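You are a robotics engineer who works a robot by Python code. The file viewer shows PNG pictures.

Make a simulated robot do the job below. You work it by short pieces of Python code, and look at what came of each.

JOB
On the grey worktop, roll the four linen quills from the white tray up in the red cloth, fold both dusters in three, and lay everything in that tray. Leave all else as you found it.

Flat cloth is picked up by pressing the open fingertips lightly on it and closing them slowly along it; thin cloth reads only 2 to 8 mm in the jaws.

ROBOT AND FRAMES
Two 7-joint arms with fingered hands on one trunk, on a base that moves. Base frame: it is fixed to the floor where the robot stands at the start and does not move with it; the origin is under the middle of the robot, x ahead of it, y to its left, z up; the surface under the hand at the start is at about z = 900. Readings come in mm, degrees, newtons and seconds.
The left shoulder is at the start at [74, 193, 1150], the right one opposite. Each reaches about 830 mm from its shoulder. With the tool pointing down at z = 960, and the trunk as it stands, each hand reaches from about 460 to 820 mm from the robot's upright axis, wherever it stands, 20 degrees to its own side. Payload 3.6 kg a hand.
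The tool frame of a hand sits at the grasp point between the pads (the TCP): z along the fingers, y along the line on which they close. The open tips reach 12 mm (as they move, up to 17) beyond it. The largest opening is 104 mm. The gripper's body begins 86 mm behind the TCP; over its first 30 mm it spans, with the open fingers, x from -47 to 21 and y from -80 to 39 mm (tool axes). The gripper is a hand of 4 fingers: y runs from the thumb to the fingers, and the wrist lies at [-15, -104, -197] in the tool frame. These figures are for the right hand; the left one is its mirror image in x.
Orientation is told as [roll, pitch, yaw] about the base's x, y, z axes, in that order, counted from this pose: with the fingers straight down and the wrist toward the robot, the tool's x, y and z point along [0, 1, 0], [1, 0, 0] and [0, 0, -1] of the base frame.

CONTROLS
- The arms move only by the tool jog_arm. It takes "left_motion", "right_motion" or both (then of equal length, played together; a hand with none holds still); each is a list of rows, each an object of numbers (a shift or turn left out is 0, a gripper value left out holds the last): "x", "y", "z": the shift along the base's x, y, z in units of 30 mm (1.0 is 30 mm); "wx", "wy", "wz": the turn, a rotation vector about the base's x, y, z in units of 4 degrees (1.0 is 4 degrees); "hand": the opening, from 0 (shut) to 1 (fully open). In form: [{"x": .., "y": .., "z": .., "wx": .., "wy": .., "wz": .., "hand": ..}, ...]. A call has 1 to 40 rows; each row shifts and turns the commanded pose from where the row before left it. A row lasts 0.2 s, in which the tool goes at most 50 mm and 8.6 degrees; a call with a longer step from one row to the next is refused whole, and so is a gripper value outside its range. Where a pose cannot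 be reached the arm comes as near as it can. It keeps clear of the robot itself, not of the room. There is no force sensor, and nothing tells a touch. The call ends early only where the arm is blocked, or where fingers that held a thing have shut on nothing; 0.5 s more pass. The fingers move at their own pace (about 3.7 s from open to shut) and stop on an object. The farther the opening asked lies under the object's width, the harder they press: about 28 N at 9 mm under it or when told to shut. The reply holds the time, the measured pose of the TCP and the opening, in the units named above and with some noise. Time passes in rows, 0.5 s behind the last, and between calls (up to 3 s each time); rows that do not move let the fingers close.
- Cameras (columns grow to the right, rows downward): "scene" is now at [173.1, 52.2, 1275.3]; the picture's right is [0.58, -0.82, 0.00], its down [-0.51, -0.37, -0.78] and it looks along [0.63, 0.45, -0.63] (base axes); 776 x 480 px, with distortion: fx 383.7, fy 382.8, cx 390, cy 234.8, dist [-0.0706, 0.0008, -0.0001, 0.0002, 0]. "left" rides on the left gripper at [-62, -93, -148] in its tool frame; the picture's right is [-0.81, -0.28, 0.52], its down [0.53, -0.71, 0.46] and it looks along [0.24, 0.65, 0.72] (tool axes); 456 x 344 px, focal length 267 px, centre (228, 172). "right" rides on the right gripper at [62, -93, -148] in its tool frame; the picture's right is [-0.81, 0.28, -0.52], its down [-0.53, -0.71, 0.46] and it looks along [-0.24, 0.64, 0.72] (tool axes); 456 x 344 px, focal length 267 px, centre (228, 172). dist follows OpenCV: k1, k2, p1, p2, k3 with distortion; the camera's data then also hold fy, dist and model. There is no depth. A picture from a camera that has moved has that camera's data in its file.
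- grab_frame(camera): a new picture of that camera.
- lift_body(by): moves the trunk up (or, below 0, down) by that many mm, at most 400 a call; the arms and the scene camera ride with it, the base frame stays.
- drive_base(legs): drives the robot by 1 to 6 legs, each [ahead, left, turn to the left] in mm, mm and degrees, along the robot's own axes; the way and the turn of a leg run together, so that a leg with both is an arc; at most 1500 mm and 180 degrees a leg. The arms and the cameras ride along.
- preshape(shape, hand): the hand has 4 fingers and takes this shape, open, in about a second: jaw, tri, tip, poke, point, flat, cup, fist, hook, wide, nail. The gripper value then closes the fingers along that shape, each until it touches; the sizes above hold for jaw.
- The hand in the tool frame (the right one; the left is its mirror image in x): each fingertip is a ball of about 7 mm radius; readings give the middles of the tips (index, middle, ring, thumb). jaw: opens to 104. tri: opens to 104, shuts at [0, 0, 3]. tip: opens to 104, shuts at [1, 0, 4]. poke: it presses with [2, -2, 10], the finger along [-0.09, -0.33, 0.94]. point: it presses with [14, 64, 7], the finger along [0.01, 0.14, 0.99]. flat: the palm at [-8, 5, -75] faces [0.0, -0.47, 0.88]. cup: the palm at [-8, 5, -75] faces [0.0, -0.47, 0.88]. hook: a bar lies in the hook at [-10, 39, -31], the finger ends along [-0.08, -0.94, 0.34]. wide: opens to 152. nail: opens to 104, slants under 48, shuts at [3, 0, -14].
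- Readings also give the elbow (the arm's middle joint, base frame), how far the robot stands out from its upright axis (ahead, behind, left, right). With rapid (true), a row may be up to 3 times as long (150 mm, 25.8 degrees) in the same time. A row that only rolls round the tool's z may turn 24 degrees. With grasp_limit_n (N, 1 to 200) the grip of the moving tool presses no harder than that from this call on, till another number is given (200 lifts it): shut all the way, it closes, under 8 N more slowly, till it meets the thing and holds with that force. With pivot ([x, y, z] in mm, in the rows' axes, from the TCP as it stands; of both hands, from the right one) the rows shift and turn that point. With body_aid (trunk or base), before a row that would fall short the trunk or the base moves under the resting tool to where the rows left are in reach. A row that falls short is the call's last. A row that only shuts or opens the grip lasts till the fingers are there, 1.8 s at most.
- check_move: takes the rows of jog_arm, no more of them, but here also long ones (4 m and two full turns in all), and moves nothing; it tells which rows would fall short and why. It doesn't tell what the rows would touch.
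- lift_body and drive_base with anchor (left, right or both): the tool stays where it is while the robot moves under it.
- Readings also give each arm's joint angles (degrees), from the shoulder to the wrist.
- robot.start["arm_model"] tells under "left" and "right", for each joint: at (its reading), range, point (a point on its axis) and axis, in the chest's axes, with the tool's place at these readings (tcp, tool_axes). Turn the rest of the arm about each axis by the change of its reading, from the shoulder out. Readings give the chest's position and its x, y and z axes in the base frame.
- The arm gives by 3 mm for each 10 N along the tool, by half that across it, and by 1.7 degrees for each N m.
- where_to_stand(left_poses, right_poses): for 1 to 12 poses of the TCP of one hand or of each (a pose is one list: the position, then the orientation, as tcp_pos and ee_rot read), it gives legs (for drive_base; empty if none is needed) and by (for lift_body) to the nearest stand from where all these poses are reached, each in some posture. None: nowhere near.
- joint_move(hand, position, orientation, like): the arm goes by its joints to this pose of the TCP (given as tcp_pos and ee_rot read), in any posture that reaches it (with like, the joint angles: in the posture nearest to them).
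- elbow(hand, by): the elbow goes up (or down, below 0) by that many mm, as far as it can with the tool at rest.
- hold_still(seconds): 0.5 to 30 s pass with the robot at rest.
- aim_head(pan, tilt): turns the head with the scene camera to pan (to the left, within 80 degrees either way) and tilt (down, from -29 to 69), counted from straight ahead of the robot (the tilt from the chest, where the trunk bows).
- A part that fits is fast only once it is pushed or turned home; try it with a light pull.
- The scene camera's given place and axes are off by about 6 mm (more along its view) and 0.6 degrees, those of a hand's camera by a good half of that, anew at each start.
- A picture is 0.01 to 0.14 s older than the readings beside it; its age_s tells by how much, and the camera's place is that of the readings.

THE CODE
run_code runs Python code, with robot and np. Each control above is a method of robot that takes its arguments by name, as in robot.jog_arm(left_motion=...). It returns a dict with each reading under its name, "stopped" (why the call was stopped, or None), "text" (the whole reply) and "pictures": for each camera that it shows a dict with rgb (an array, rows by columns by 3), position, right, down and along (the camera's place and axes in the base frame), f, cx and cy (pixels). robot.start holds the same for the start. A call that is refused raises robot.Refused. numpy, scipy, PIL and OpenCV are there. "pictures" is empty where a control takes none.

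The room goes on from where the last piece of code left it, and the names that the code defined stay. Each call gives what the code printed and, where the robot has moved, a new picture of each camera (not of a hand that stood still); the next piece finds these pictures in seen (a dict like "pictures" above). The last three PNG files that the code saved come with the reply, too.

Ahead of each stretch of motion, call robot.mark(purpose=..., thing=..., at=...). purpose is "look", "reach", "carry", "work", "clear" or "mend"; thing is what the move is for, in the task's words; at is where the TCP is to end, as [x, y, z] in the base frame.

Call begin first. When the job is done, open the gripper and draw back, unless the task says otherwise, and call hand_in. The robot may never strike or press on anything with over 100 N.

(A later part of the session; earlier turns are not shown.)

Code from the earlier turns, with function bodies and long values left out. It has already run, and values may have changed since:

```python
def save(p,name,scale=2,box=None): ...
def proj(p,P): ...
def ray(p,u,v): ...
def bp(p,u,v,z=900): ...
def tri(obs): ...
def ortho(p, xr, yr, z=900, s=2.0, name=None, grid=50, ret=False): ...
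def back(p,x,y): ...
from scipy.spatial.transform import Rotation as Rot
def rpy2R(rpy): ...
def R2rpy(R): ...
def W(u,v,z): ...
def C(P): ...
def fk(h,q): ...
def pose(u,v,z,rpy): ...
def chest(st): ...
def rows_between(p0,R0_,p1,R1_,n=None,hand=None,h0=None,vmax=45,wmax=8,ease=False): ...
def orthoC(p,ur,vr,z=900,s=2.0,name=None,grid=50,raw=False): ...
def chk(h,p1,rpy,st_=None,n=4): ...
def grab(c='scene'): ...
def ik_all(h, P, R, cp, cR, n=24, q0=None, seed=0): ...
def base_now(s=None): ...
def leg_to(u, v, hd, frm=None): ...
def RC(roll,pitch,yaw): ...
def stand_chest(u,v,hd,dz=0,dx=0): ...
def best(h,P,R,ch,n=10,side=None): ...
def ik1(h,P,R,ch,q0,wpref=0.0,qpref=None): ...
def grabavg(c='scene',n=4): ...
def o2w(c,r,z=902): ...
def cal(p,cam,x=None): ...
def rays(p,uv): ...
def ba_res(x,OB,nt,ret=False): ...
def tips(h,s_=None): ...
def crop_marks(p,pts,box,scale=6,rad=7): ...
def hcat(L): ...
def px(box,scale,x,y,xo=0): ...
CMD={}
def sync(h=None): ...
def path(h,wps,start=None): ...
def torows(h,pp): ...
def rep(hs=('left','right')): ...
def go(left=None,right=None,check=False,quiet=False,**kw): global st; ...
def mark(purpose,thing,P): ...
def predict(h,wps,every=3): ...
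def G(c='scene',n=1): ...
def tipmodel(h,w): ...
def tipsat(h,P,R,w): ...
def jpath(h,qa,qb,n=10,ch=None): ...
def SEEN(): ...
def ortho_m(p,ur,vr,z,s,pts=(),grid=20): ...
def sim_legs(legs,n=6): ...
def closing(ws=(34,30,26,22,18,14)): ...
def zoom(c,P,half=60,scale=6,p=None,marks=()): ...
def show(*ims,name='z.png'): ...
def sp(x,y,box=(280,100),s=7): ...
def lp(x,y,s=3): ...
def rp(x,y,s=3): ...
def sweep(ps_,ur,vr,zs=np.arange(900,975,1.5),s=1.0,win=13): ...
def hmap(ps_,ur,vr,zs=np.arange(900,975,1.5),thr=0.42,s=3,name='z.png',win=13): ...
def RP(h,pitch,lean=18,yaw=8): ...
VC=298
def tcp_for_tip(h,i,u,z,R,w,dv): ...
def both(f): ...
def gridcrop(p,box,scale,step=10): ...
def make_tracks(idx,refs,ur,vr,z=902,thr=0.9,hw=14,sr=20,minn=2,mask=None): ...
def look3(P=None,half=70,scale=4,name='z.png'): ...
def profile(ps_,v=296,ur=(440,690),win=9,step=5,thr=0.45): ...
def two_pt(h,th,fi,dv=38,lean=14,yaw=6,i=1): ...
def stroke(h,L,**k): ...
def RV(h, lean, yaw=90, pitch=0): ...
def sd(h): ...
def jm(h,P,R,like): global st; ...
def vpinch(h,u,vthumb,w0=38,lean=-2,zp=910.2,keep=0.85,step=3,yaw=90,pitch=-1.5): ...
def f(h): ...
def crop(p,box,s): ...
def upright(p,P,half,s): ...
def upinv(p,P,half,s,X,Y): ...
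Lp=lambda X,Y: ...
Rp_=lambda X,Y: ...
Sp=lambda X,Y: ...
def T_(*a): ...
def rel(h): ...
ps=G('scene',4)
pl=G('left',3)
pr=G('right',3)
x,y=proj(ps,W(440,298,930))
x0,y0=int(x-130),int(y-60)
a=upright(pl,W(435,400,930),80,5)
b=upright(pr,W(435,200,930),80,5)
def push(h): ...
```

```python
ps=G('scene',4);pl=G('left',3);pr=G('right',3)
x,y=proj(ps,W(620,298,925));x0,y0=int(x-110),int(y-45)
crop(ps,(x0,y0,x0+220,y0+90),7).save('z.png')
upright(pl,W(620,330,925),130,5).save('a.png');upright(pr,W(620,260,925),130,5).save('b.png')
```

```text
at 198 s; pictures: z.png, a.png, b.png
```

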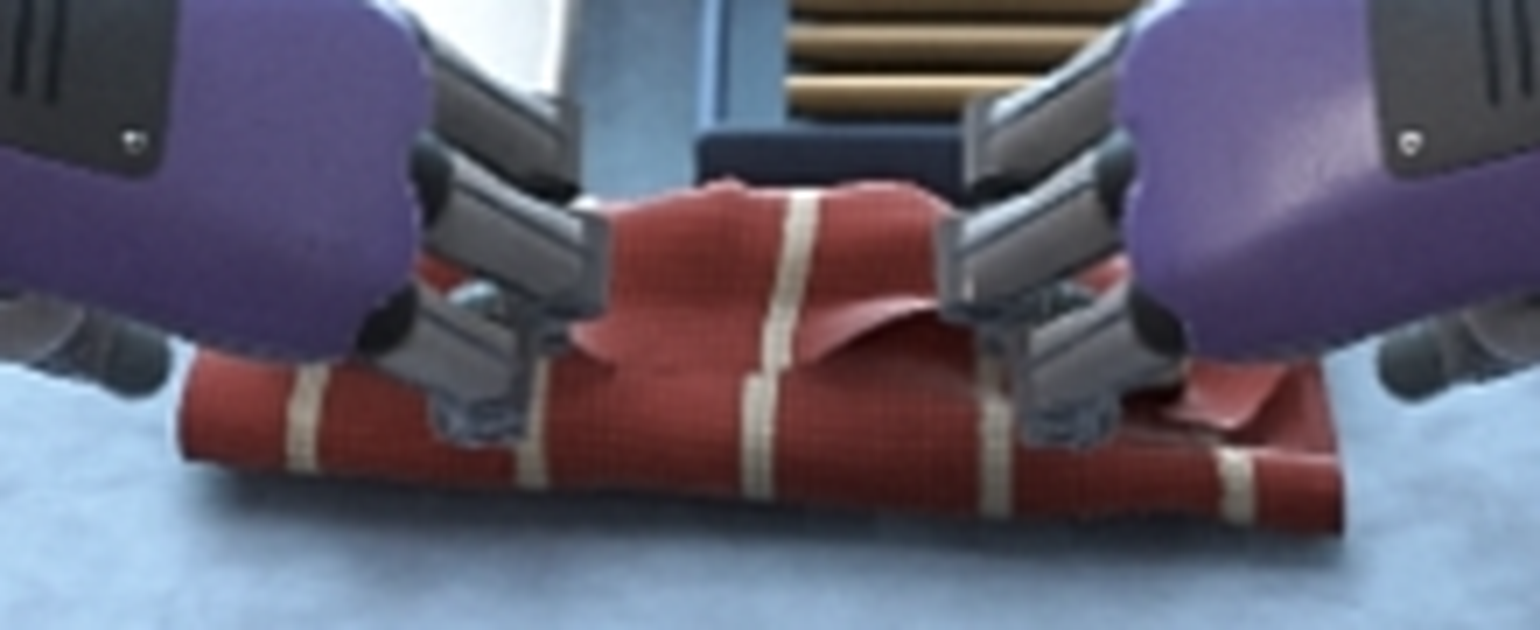

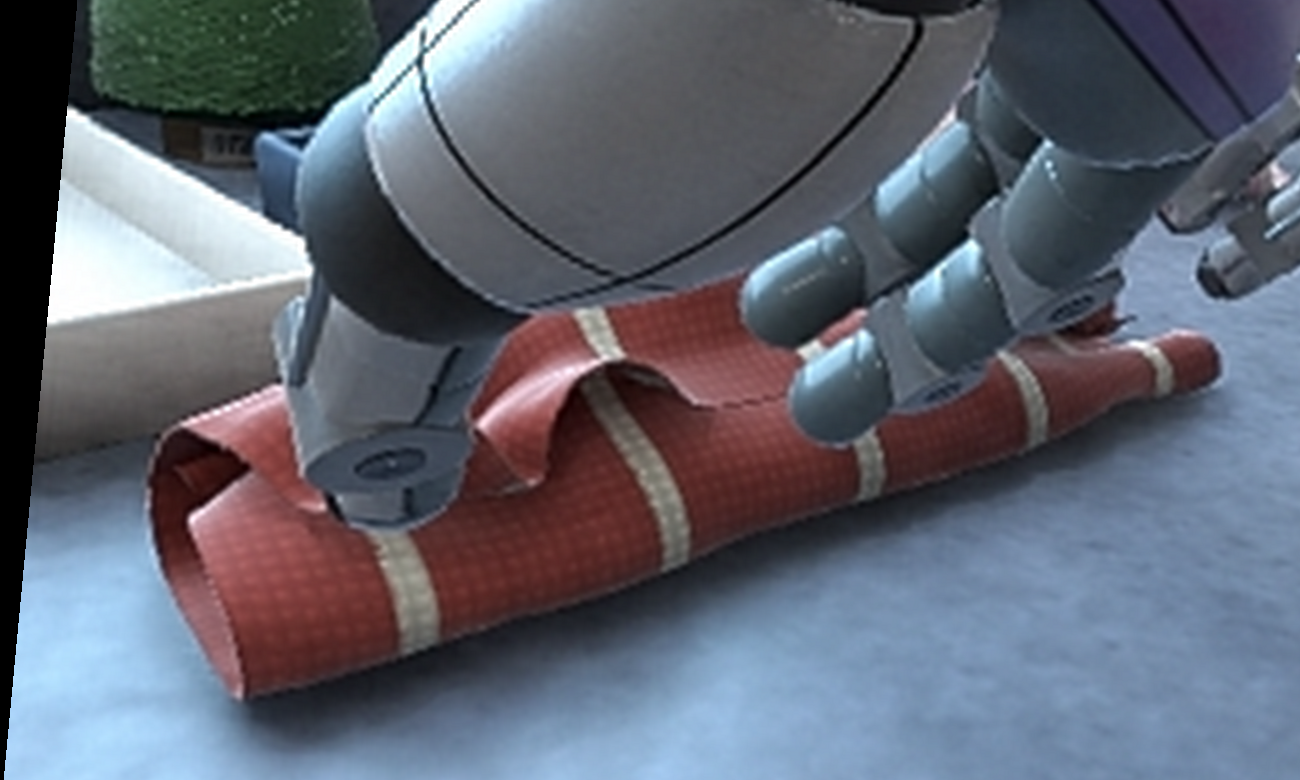

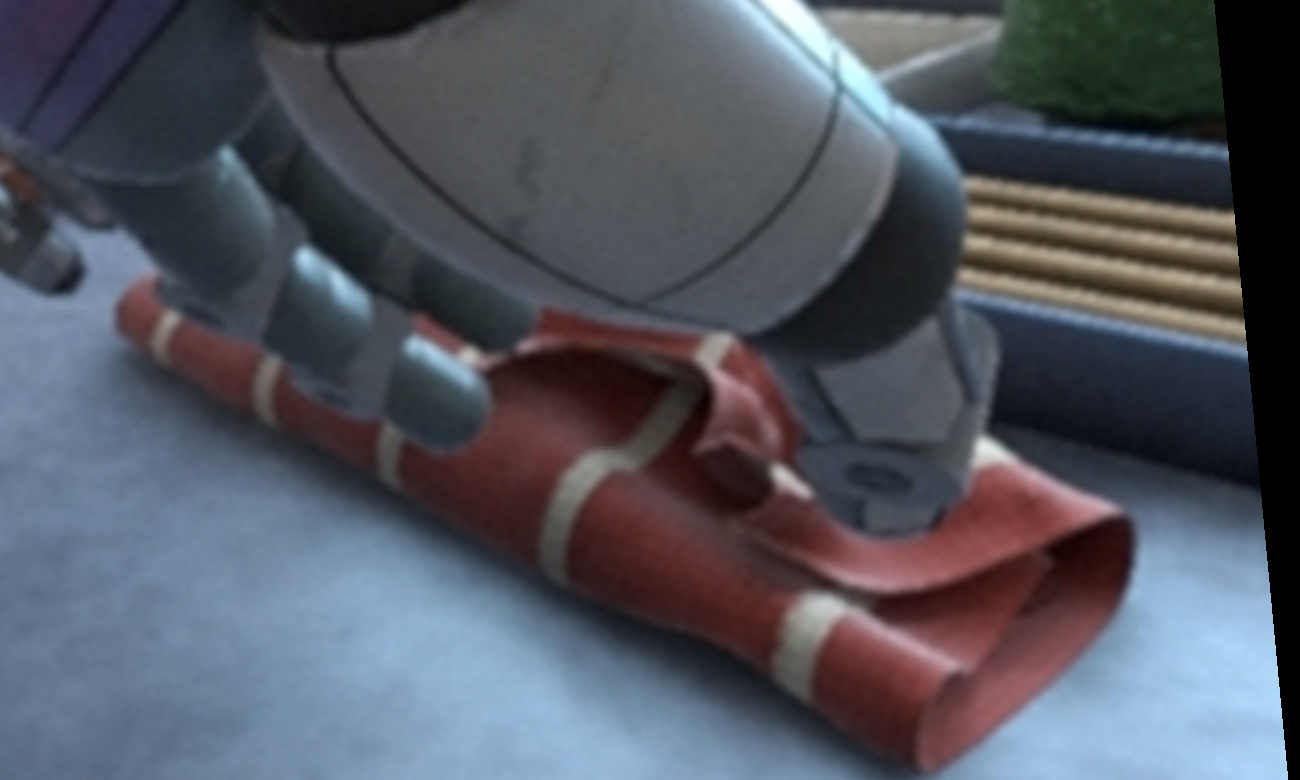

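```python
Lp=lambda X,Y:(pl,*upinv(pl,W(620,330,925),130,5,X,Y))
Rp_=lambda X,Y:(pr,*upinv(pr,W(620,260,925),130,5,X,Y))
Sp=lambda X,Y:(ps,x0+X/7,y0+Y/7)
print('L end rear-bottom',T_(Lp(243,697),Sp(183,460)))
print('R end rear-bottom',T_(Rp_(930,770),Sp(1340,533)))
print('R end rear-top',T_(Rp_(962,675),Sp(1340,455)))
print('R tail corner',T_(Rp_(900,592),Sp(1245,428)))
print('R end front top',T_(Rp_(1130,510),Sp(1318,362)))
print('mid tail edge',T_(Lp(808,362),Sp(777,372)))
print('mid stripe rear low',T_(Lp(870,497),Rp_(392,488),Sp(758,498)))
print('s2 rear low',T_(Lp(675,565),Sp(533,487)))
print('s4 rear low',T_(Rp_(555,580),Sp(995,515)))
print('s4 kink',T_(Rp_(615,460),Sp(993,397)))
for z in (925,935,945): print('front sil',z,np.round(C(bp(ps,x0+800/7,y0+188/7,z)),1))
```

```text
L end rear-bottom (array([592.5, 426.5, 908.2]), array([[ 0.8, -0.4],
       [-0. , -0.4]]))
R end rear-bottom (array([578.5, 176.6, 899.1]), array([[0.3, 0.1],
       [0. , 0.1]]))
R end rear-top (array([588. , 177.1, 911.9]), array([[ 1. ,  0.5],
       [-0. ,  0.6]]))
R tail corner (array([602.8, 195.5, 910.1]), array([[-0.8, -0.4],
       [ 0. , -0.5]]))
R end front top (array([633.1, 174. , 914.2]), array([[-6.6, -5.3],
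       [ 1.2, -4.5]]))
mid tail edge (array([604.2, 298. , 925.9]), array([[ 2.4, -1.4],
       [-0.2, -2.1]]))
mid stripe rear low (array([582.4, 300.8, 905. ]), array([[ 0.7,  0.2],
       [ 0.6, -0.2],
       [ 0.5, -0.1]]))
s2 rear low (array([585.1, 350. , 906.1]), array([[ 0.4, -0.2],
       [ 0. , -0.3]]))
s4 rear low (array([578.5, 251. , 903.2]), array([[0.3, 0.1],
       [0. , 0.2]]))
s4 kink (array([597.5, 251.4, 920.6]), array([[ 0.,  0.],
       [-0.,  0.]]))
front sil 925 [674.6 292.7 925. ]
front sil 935 [657.9 292.7 935. ]
front sil 945 [641.3 292.8 945. ]
at 198 s; pictures: none, as the robot has not moved
```

```python
def ray_v(p,x,y,v):
    o=C(p['position']);q=C(bp(p,x,y,900.));t=(v-o[1])/(q[1]-o[1]);return np.round(o+t*(q-o),1)
print('stripe2 (v~348) body',[ray_v(*Lp(*q),349).tolist() for q in ((677,560),(672,520),(645,470),(615,420),(590,380))])
print('stripe2 tail',[ray_v(*Lp(*q),345).tolist() for q in ((615,362),(600,335),(588,312))])
print('stripe4 body',[ray_v(*Rp_(*q),251).tolist() for q in ((555,580),(555,520),(575,470),(620,460),(660,425),(690,385))])
print('stripe4 tail',[ray_v(*Rp_(*q),246).tolist() for q in ((700,365),(720,337))])
print('R end',[ray_v(*Rp_(*q),176).tolist() for q in ((925,765),(920,735),(945,690),(965,675),(1050,560),(1010,620),(1060,545),(1125,510),(1135,545),(1100,615),(1000,715))])
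print('L end',[ray_v(*Lp(*q),426).tolist() for q in ((243,697),(235,640),(190,520),(250,467),(180,468),(185,428),(155,440),(148,490),(170,580),(220,670))])
```

```text
stripe2 (v~348) body [[586.0, 349.0, 906.9], [587.6, 349.0, 914.9], [596.0, 349.0, 922.0], [605.5, 349.0, 928.9], [613.6, 349.0, 934.4]]
stripe2 tail [[611.0, 345.0, 938.1], [615.8, 345.0, 942.2], [619.7, 345.0, 945.7]]
stripe4 body [[578.5, 251.0, 902.9], [579.0, 251.0, 915.6], [585.1, 251.0, 923.7], [598.5, 251.0, 920.3], [611.3, 251.0, 923.0], [621.1, 251.0, 928.1]]
stripe4 tail [[617.3, 246.0, 935.1], [623.9, 246.0, 938.8]]
R end [[575.4, 176.0, 902.0], [572.7, 176.0, 909.3], [579.4, 176.0, 913.5], [585.8, 176.0, 912.5], [614.1, 176.0, 919.5], [600.4, 176.0, 915.0], [617.3, 176.0, 920.9], [646.3, 176.0, 914.7], [655.2, 176.0, 903.4], [641.9, 176.0, 894.7], [601.7, 176.0, 895.8]]
L end [[594.3, 426.0, 907.7], [593.8, 426.0, 918.5], [605.4, 426.0, 934.0], [578.3, 426.0, 954.1], [605.8, 426.0, 942.8], [600.8, 426.0, 951.2], [615.1, 426.0, 943.7], [622.8, 426.0, 931.8], [619.8, 426.0, 916.5], [602.7, 426.0, 908.1]]
at 198 s; pictures: none, as the robot has not moved
```

```python
def app(h):
    k=dict(dv=46,lean=14,yaw=6)
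    P1,R1,w1=two_pt(h,(567,958),(671,960),**k)
    L=[(6,W(575,VC+(80 if h=='left' else -80),990),Rot.from_matrix(CMD[h][1]).__mul__(Rot.from_rotvec((Rot.from_matrix(CMD[h][1]).inv()*Rot.from_matrix(R1)).as_rotvec()*0.5)).as_matrix(),72),(7,P1,R1,w1)]
    return L
for h in ('left','right'): predict(h,app(h),4)
print(two_pt('left',(567,958),(671,960),dv=46)[2])
go(left=app('left'),right=app('right'),check=True)
```

```text
0 [549.6 387.5 972.3] [117.0, 47.0, -89.0, 98.0, 89.0, -37.0, -49.0] 0.0 elb [ 233.2  697.3 1140. ] wr [ 439.8  494.6 1135.1]
4 [569.6 380.4 989.2] [119.0, 42.0, -89.0, 94.0, 76.0, -41.0, -6.0] 0.0 elb [ 248.7  679.1 1148.7] wr [ 453.   474.1 1155.5]
8 [592.4 367.  985.4] [119.0, 36.0, -87.0, 87.0, 68.0, -48.0, 26.0] 0.0 elb [ 268.7  650.1 1146. ] wr [ 476.3  448.6 1158.2]
12 [618.2 344.  962.9] [116.0, 27.0, -86.0, 75.0, 66.0, -54.0, 52.0] 0.0 elb [ 290.3  607.1 1134.8] wr [ 508.3  416.8 1143.6]
end [116.0, 27.0, -86.0, 75.0, 66.0, -54.0, 52.0] [ 290.3  607.1 1134.8] [ 508.3  416.8 1143.6]
0 [549.6 208.5 972.3] [114.0, 48.0, -84.0, 99.0, 85.0, -40.0, -47.0] 0.0 elb [ 239.6 -107.5 1127.4] wr [ 439.9  101.4 1135.2]
4 [569.6 215.6 989.2] [115.0, 44.0, -82.0, 96.0, 72.0, -45.0, -5.0] 0.0 elb [ 255.6  -88.7 1132.5] wr [ 453.   121.8 1155.5]
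8 [592.4 229.  985.4] [114.0, 37.0, -80.0, 88.0, 65.0, -52.0, 26.0] 0.0 elb [ 275.5  -59.1 1128.4] wr [ 476.3  147.3 1158.1]
12 [618.2 252.  962.9] [112.0, 28.0, -79.0, 77.0, 61.0, -58.0, 51.0] 0.0 elb [ 296.   -16.1 1117.3] wr [ 508.2  179.1 1143.4]
end [112.0, 28.0, -79.0, 77.0, 61.0, -58.0, 51.0] [ 296.   -16.1 1117.3] [ 508.2  179.1 1143.4]
89.07335585302444
CHECK: every row is in reach
at 198 s; pictures: scene
```

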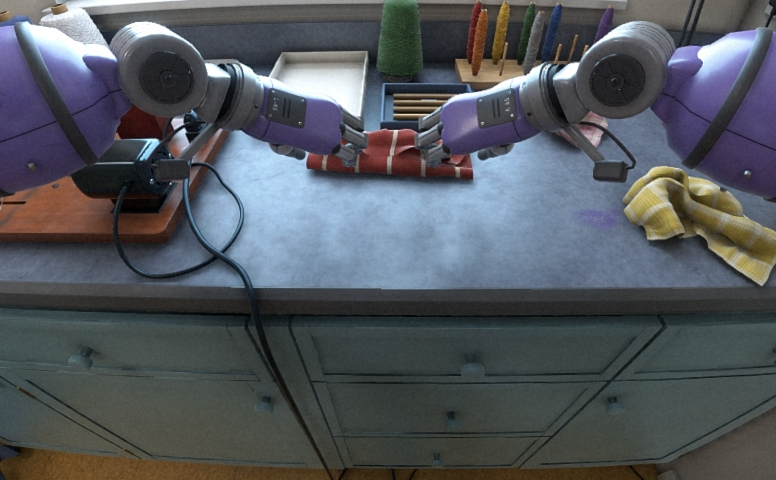

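```python
mark('reach','red cloth roll',app('left')[-1][1])
ok=go(left=app('left'),right=app('right'))
ps=G('scene',4);pl=G('left',3);pr=G('right',3)
upright(pl,W(620,310,925),130,5).save('a.png');upright(pr,W(620,286,925),130,5).save('b.png')
```

```text
left tcp [617.7 343.5 962.5] rpy [-13.8  -4.   -5.9] w 89.8 err [-0.5 -0.5 -0.4] elbow [ 290.3  607.8 1138. ] q [117.0, 27.0, -87.0, 75.0, 66.0, -53.0, 52.0]
   tips [[668.4, 331.6, 963.5], [670.0, 347.8, 959.7], [673.2, 364.6, 959.4], [565.8, 348.3, 956.6]]
right tcp [618.6 252.  962.6] rpy [14.  -3.7  6. ] w 88.4 err [ 0.5 -0.  -0.3] elbow [ 296.2  -16.8 1120. ] q [113.0, 28.0, -80.0, 76.0, 62.0, -57.0, 52.0]
   tips [[668.4, 263.6, 963.3], [672.1, 248.1, 959.6], [674.1, 230.6, 959.2], [565.9, 247.6, 956.1]]
t 201.5 chest z 1158.1 stopped None
at 201 s; pictures: scene, right, left, a.png, b.png
```

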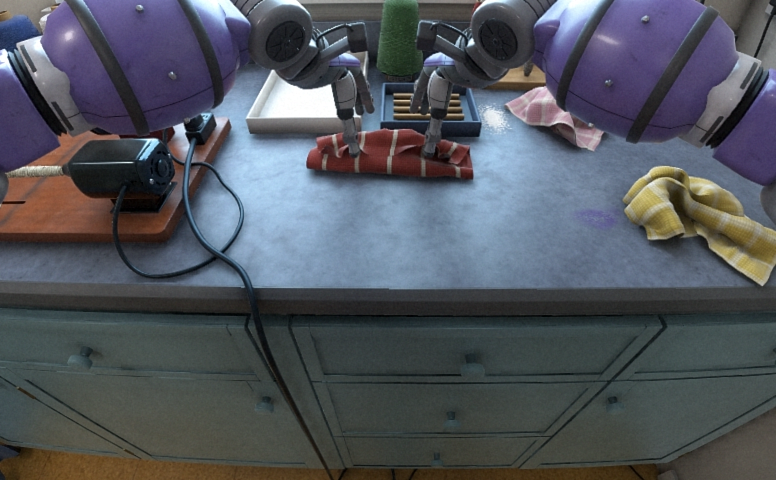

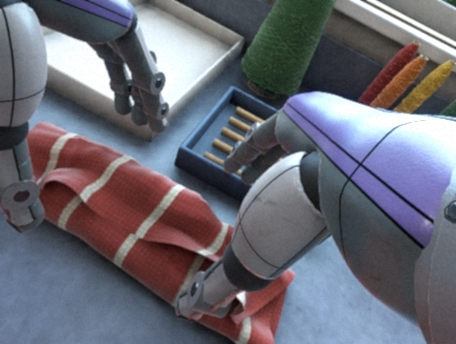

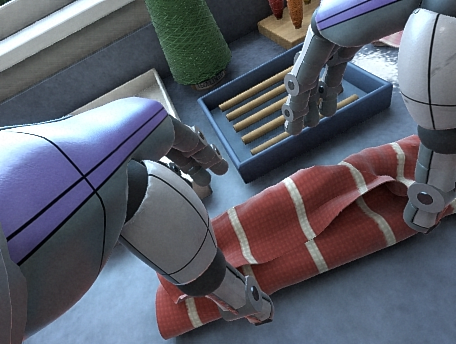

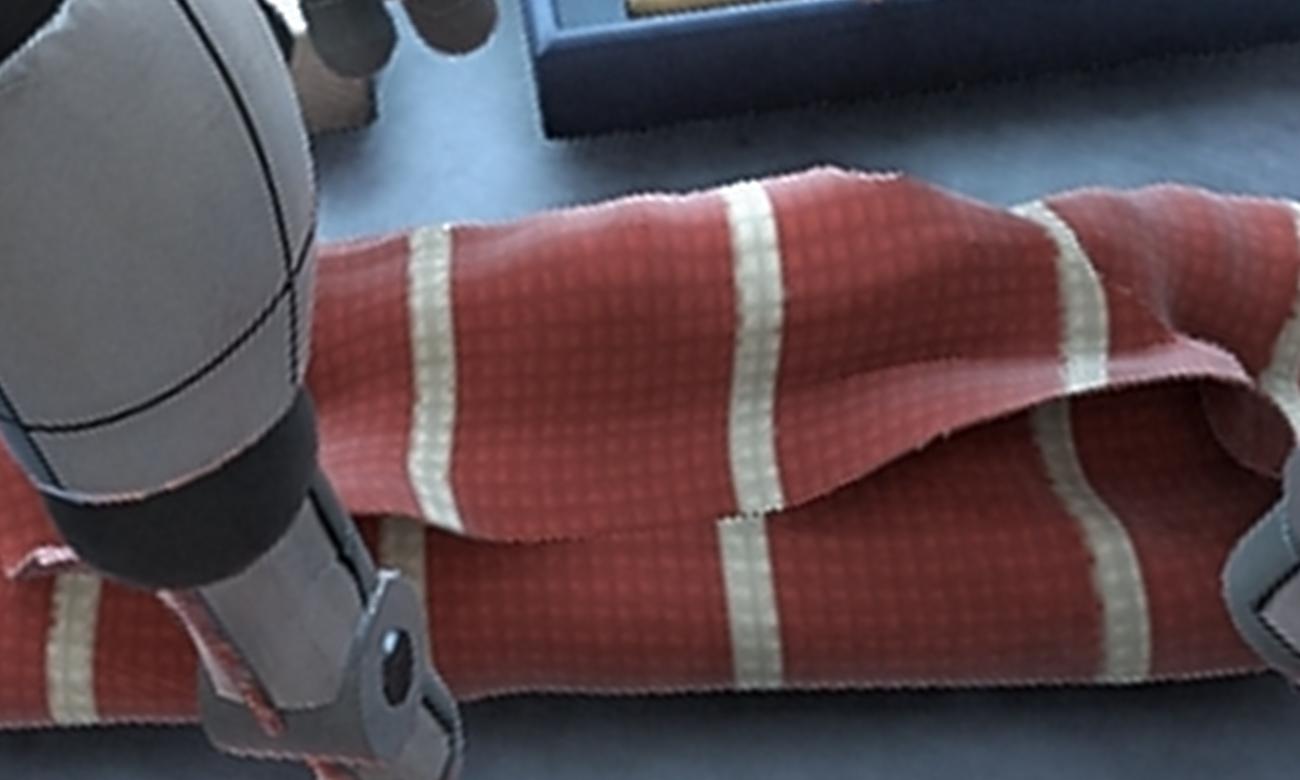

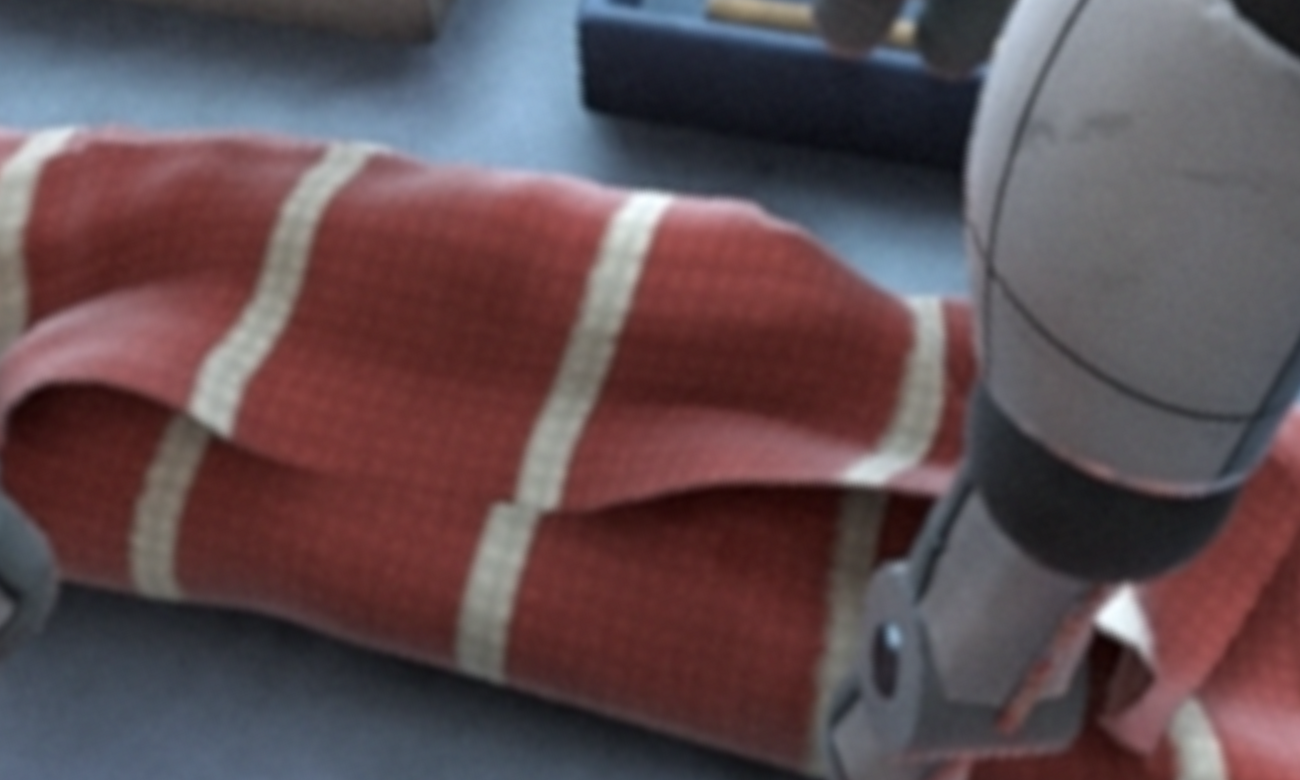

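```python
for v in (348,298,249): 
    print(v,end=' ');profile([pl,pr,ps],v=v,ur=(560,700))
Lp=lambda X,Y:(pl,*upinv(pl,W(620,310,925),130,5,X,Y))
Rp_=lambda X,Y:(pr,*upinv(pr,W(620,286,925),130,5,X,Y))
print('front mid',T_(Lp(745,184),Rp_(648,194)),'s2',T_(Lp(432,228),Rp_(355,146)),'s4',T_(Lp(1030,207),Rp_(925,298)))
print('edge mid',T_(Lp(760,512),Rp_(537,510)),'s2',T_(Lp(440,526),Rp_(210,425)),'s4',T_(Lp(1087,390),Rp_(865,484)))
print('rear mid',T_(Lp(758,686),Rp_(480,675)))
print('blue corner', T_(Lp(545,136),Rp_(585,108)))
print(C(pl['position']),C(pr['position']))
```

```text
348 [(595, 22), (605, 39), (610, 37), (615, 36), (620, 37), (625, 39), (630, 42), (665, 58), (670, 57), (675, 55)]
298 [(565, 1), (570, 0), (575, 6), (580, 6), (585, 19), (590, 21), (595, 22), (600, 28), (605, 30), (610, 31), (615, 36), (620, 43), (625, 46), (630, 46), (635, 45), (640, 45), (645, 45), (655, 48), (670, 30), (675, 30), (680, 28), (685, 30), (690, 28), (695, 25)]
249 [(565, 0), (585, 24), (590, 24), (610, 33), (615, 33), (620, 40), (650, 49), (655, 48), (690, 28)]
front mid (array([641.2, 291.1, 945.8]), array([[-0. , -0.1],
       [-0. ,  0.1]])) s2 (array([647.1, 340.5, 938.1]), array([[-0.1, -0.3],
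       [-0.2,  0.2]])) s4 (array([637.1, 246.1, 935.8]), array([[-0.2, -0.4],
       [-0.2,  0.4]]))
edge mid (array([599.1, 297.9, 923.3]), array([[-0., -0.],
       [-0.,  0.]])) s2 (array([599.3, 343.6, 932.9]), array([[-0. , -0.1],
       [-0.1,  0.1]])) s4 (array([602.8, 252.2, 939.8]), array([[-0.1, -0.1],
       [-0.1,  0.2]]))
rear mid (array([580.8, 301.8, 907.9]), array([[-0.1, -0.1],
       [-0.1,  0.1]]))
blue corner (array([698.2, 317.5, 896.2]), array([[-0.1, -0.2],
       [-0.1,  0.2]]))
[ 516.1  329.8 1112.3] [ 515.9  262.6 1111.4]
at 201 s; pictures: none, as the robot has not moved
```

```python
k=dict(dv=46,lean=14,yaw=6)
L=[(3,(567,925),(670,927),0),(2,(568,911),(669,911.5),0),(2,(571,910.5),(661,911),0),(3,(573,911),(648,912),0),(3,(574,913),(638,916),0),(2,(574,913),(638,916),0)]
mark('work','red cloth roll',two_pt('left',(574,913),(638,916),**k)[0])
ok=go(left=stroke('left',L,**k),right=stroke('right',L,**k),grasp_limit_n=8)
ps=G('scene',3);pl=G('left',3);pr=G('right',3)
upright(pl,W(610,310,925),150,4).save('a.png');upright(pr,W(610,286,925),150,4).save('b.png')
x,y=proj(ps,W(610,298,925));x0,y0=int(x-110),int(y-45)
crop(ps,(x0,y0,x0+220,y0+90),7).save('z.png')
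```

```text
left tcp [604.3 344.1 921.9] rpy [-13.3  -7.7  -6. ] w 49.8 err [-0.9  0.1  2.6] elbow [ 280.  623. 1112.] q [112.0, 30.0, -88.0, 82.0, 54.0, -49.0, 61.0]
   tips [[636.6, 333.5, 924.2], [637.2, 351.0, 920.4], [635.5, 367.6, 919.9], [571.5, 347.2, 914.2]]
right tcp [604.8 252.2 920.9] rpy [13.6 -7.2  5.9] w 50.8 err [-0.4  0.2  1.6] elbow [ 285.3  -31.  1097. ] q [108.0, 31.0, -82.0, 83.0, 52.0, -52.0, 60.0]
   tips [[637.7, 262.6, 922.4], [638.3, 245.4, 918.7], [634.7, 228.8, 917.4], [572.7, 250.1, 914.4]]
t 205.0 chest z 1160.0 stopped None
at 206 s; pictures: scene, right, left, a.png, b.png, z.png
```

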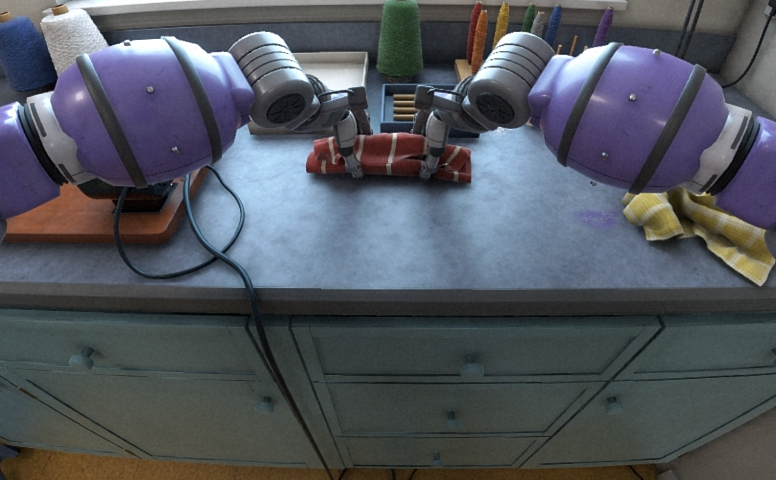

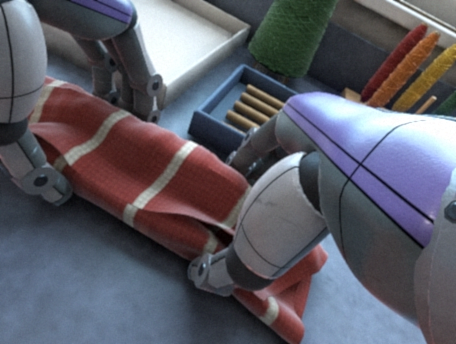

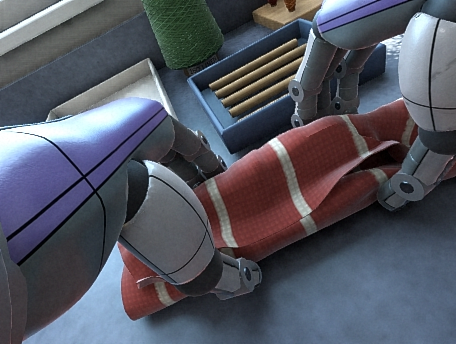

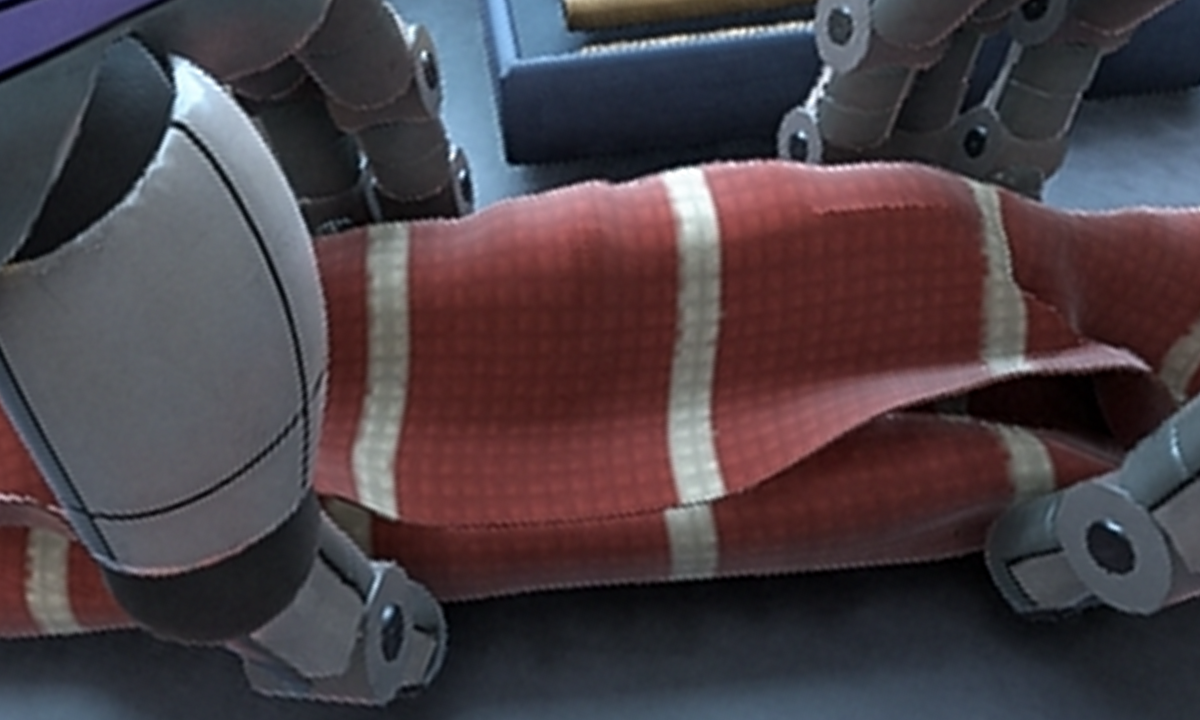

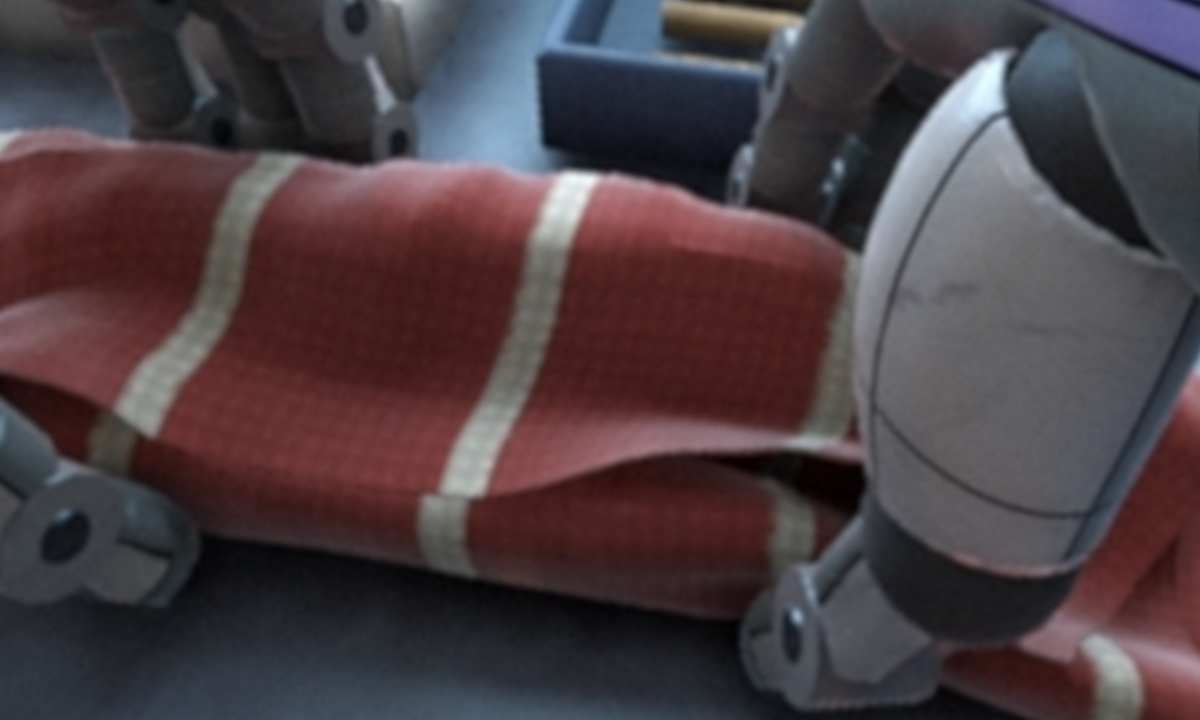

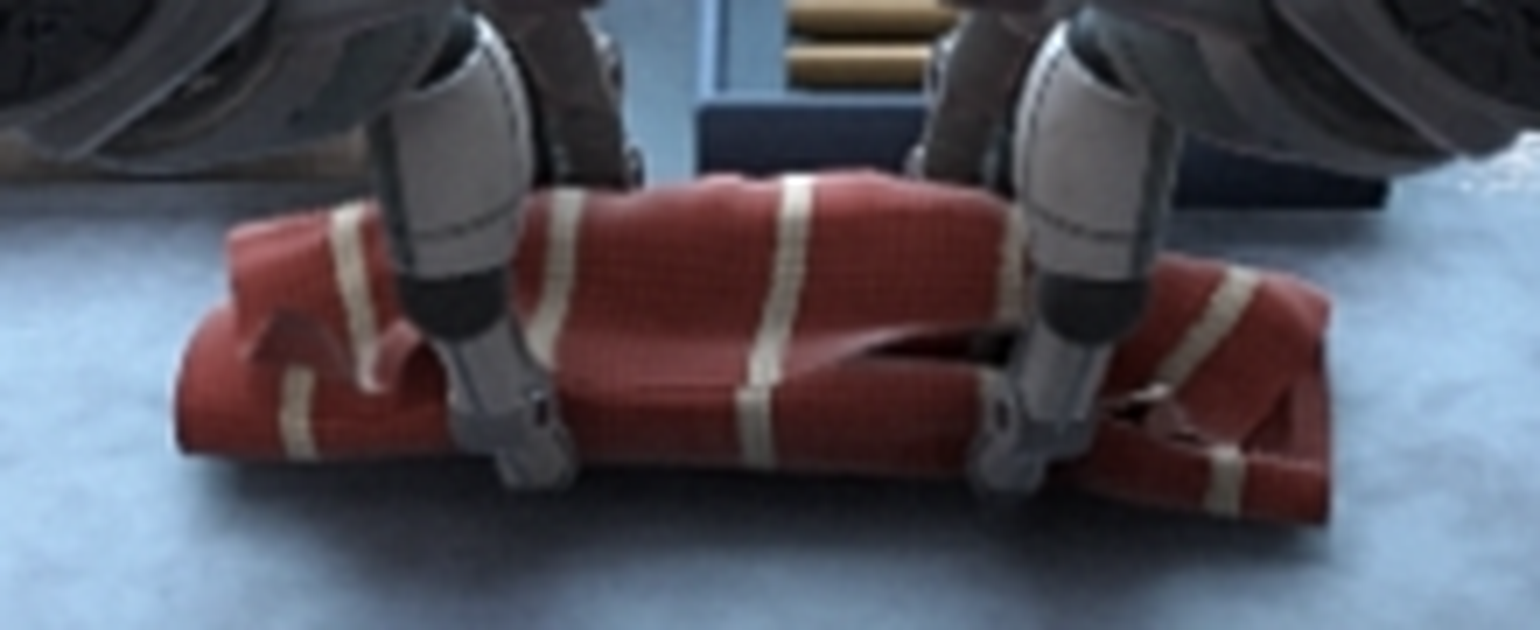

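```python
for v in (335,298,262): 
    print(v,end=' ');profile([pl,pr,ps],v=v,ur=(550,680))
Lp=lambda X,Y:(pl,*upinv(pl,W(610,310,925),150,4,X,Y))
Rp_=lambda X,Y:(pr,*upinv(pr,W(610,286,925),150,4,X,Y))
print('front mid',T_(Lp(685,172),Rp_(577,173)),'s2',T_(Lp(388,225),Rp_(280,155)),'s4',T_(Lp(983,185),Rp_(852,255)))
print('edge mid',T_(Lp(700,502),Rp_(462,496)),'s2',T_(Lp(378,514),Rp_(135,425)),'s4',T_(Lp(1005,374),Rp_(810,447)))
print('rear mid',T_(Lp(695,577),Rp_(452,572)))
```

```text
335 [(555, 0), (565, 12), (570, 10), (575, 9), (580, 9), (585, 25), (590, 33), (595, 33), (600, 34), (605, 40), (610, 45), (615, 46), (620, 46), (625, 45), (630, 48), (635, 45), (640, 79), (645, 73), (650, 73)]
298 [(555, 15), (560, 0), (565, 0), (570, 7), (575, 7), (580, 30), (585, 30), (590, 30), (595, 30), (600, 33), (605, 40), (610, 48), (615, 51), (620, 49), (625, 48), (630, 46), (675, 39)]
262 [(555, 9), (560, 7), (565, 10), (570, 7), (575, 7), (585, 31), (590, 37), (595, 37), (600, 37), (605, 52), (610, 18), (615, 16), (620, 49), (625, 49), (640, 73), (645, 46)]
front mid (array([626.5, 293. , 950.6]), array([[-0.2, -0.4],
       [-0.3,  0.4]])) s2 (array([626.3, 342.7, 946.5]), array([[-0.1, -0.2],
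       [-0.1,  0.2]])) s4 (array([617.1, 247.5, 948.9]), array([[-0.3, -0.7],
       [-0.4,  0.7]]))
edge mid (array([580. , 300.5, 926.2]), array([[ 0.,  0.],
       [ 0., -0.]])) s2 (array([580.6, 347.3, 932.1]), array([[-0. , -0.1],
       [-0.1,  0.1]])) s4 (array([592.8, 250.6, 931.4]), array([[-0.2, -0.3],
       [-0.2,  0.3]]))
rear mid (array([575.1, 301.6, 913.5]), array([[ 0.1,  0.2],
       [ 0.1, -0.2]]))
at 206 s; pictures: none, as the robot has not moved
```

```python
def rel(h):
    s=1 if h=='left' else -1
    L=stroke(h,[(3,(564,915),(646,919),0),(2,(560,940),(648,946),0)],**k)
    return L+[(4,W(560,VC+s*110,1020),RP(h,-5,14,6),70)]
mark('clear','red cloth roll',rel('left')[-1][1])
ok=go(left=rel('left'),right=rel('right'),grasp_limit_n=15)
ps=G('scene',3)
x,y=proj(ps,W(610,298,925));x0,y0=int(x-110),int(y-45)
crop(ps,(x0,y0,x0+220,y0+90),7).save('z.png')
```

```text
left tcp [ 559.   407.5 1019.8] rpy [-13.6  -5.3  -6.3] w 71.3 err [-1.  -0.5 -0.2] elbow [ 242.2  685.4 1163. ] q [121.0, 44.0, -84.0, 96.0, 69.0, -59.0, 54.0]
   tips [[600.4, 396.0, 1022.0], [601.5, 412.3, 1016.9], [604.0, 429.5, 1017.2], [516.2, 412.3, 1013.6]]
right tcp [ 560.3  188.  1020.5] rpy [13.6 -5.   6.4] w 71.9 err [ 0.3 -0.   0.5] elbow [ 251.9  -92.8 1146. ] q [116.0, 44.0, -78.0, 96.0, 66.0, -63.0, 54.0]
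   tips [[601.1, 199.7, 1022.4], [603.9, 183.5, 1017.8], [605.9, 165.5, 1017.8], [517.7, 184.0, 1014.3]]
t 208.7 chest z 1162.2 stopped None
at 209 s; pictures: scene, right, left, z.png
```

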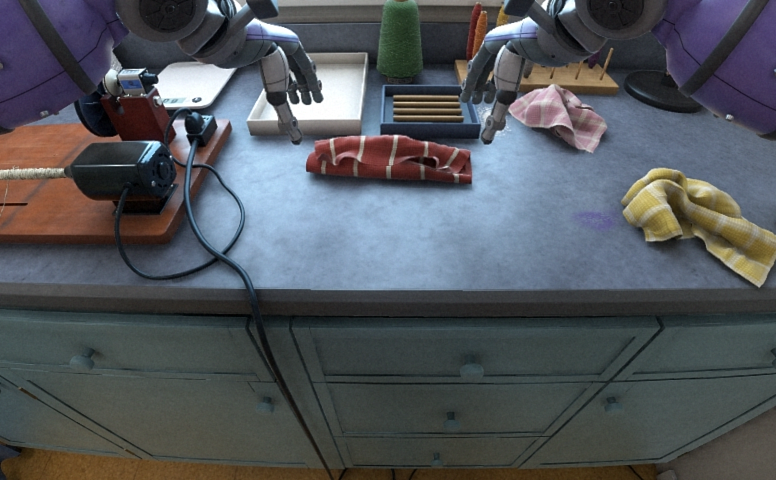

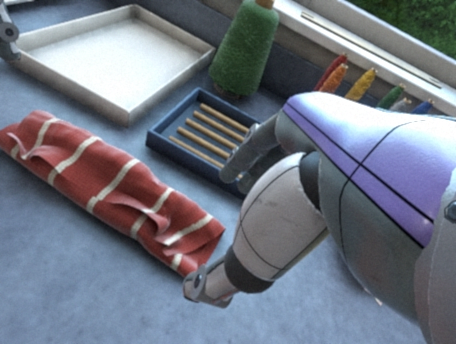

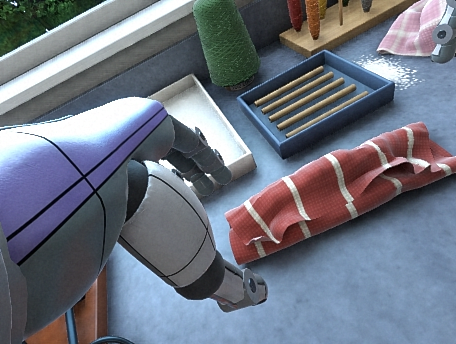

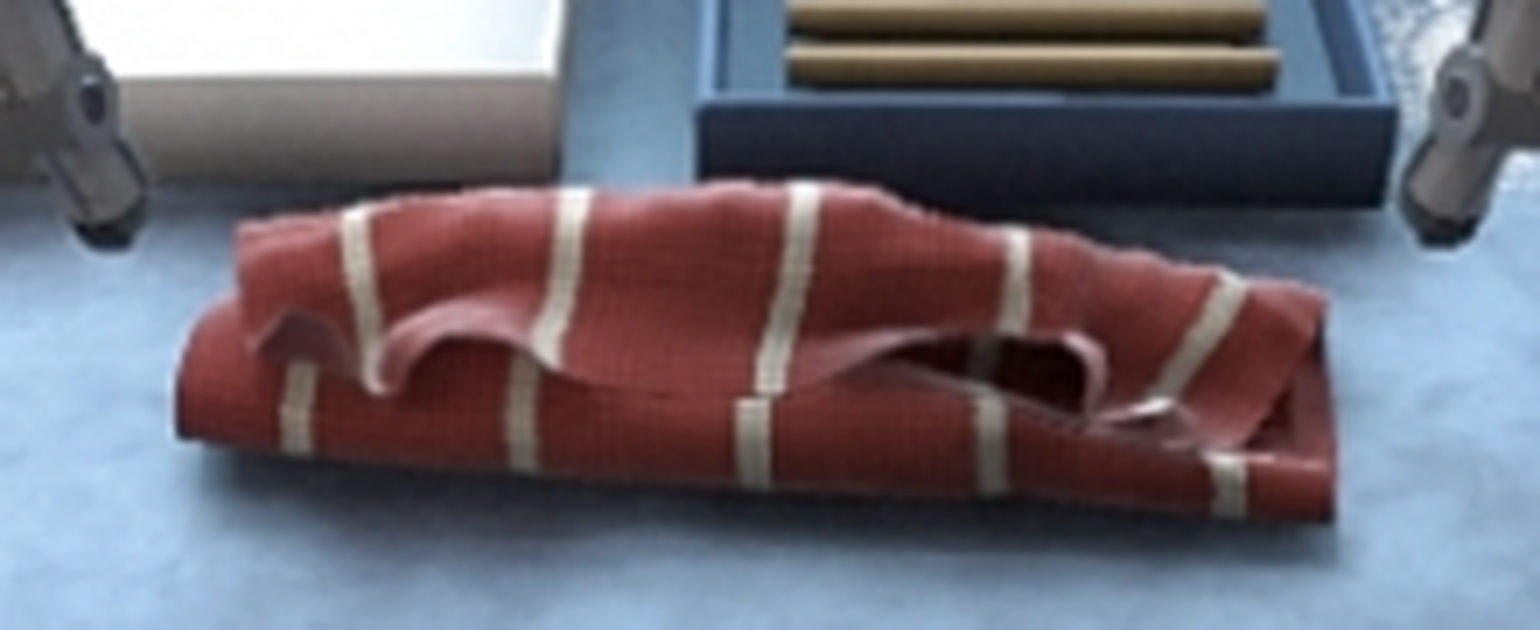

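```python
pl=G('left',3);pr=G('right',3)
for v in (398,348,298,249,200): 
    print(v,end=' ');profile([pl,pr,ps],v=v,ur=(550,680))
x,y=proj(ps,W(500,-110,920));print(x,y)
crop(ps,(596,140,776,300),7).save('z.png')
crop(ps,(480,65,630,170),8).save('a.png')
```

```text
398 [(555, 12), (580, 7), (585, 18), (600, 36), (605, 34), (610, 37), (615, 39), (675, 13)]
348 [(555, 1), (570, 7), (575, 6), (580, 6), (585, 34), (590, 33), (595, 33), (600, 34), (605, 36), (610, 43), (615, 45), (620, 45)]
298 [(555, 1), (560, 0), (565, 7), (570, 6), (575, 19), (580, 21), (585, 25), (590, 27), (595, 28), (600, 30), (605, 37), (610, 43), (615, 48), (620, 48), (675, 18)]
249 [(555, 0), (560, 0), (565, 6), (570, 6), (575, 22), (580, 22), (585, 36), (590, 36), (600, 33), (605, 37), (610, 39), (615, 40), (620, 39), (625, 39), (630, 39), (635, 67), (640, 66), (645, 52), (650, 51), (655, 76), (660, 49), (665, 81), (670, 72), (675, 72)]
200 [(560, 6), (565, 6), (575, 13), (580, 12), (600, 16), (605, 18), (610, 22), (615, 24), (620, 27), (625, 25), (630, 24), (635, 24)]
686.2123777469526 207.20711438965233
at 209 s; pictures: z.png, a.png
```

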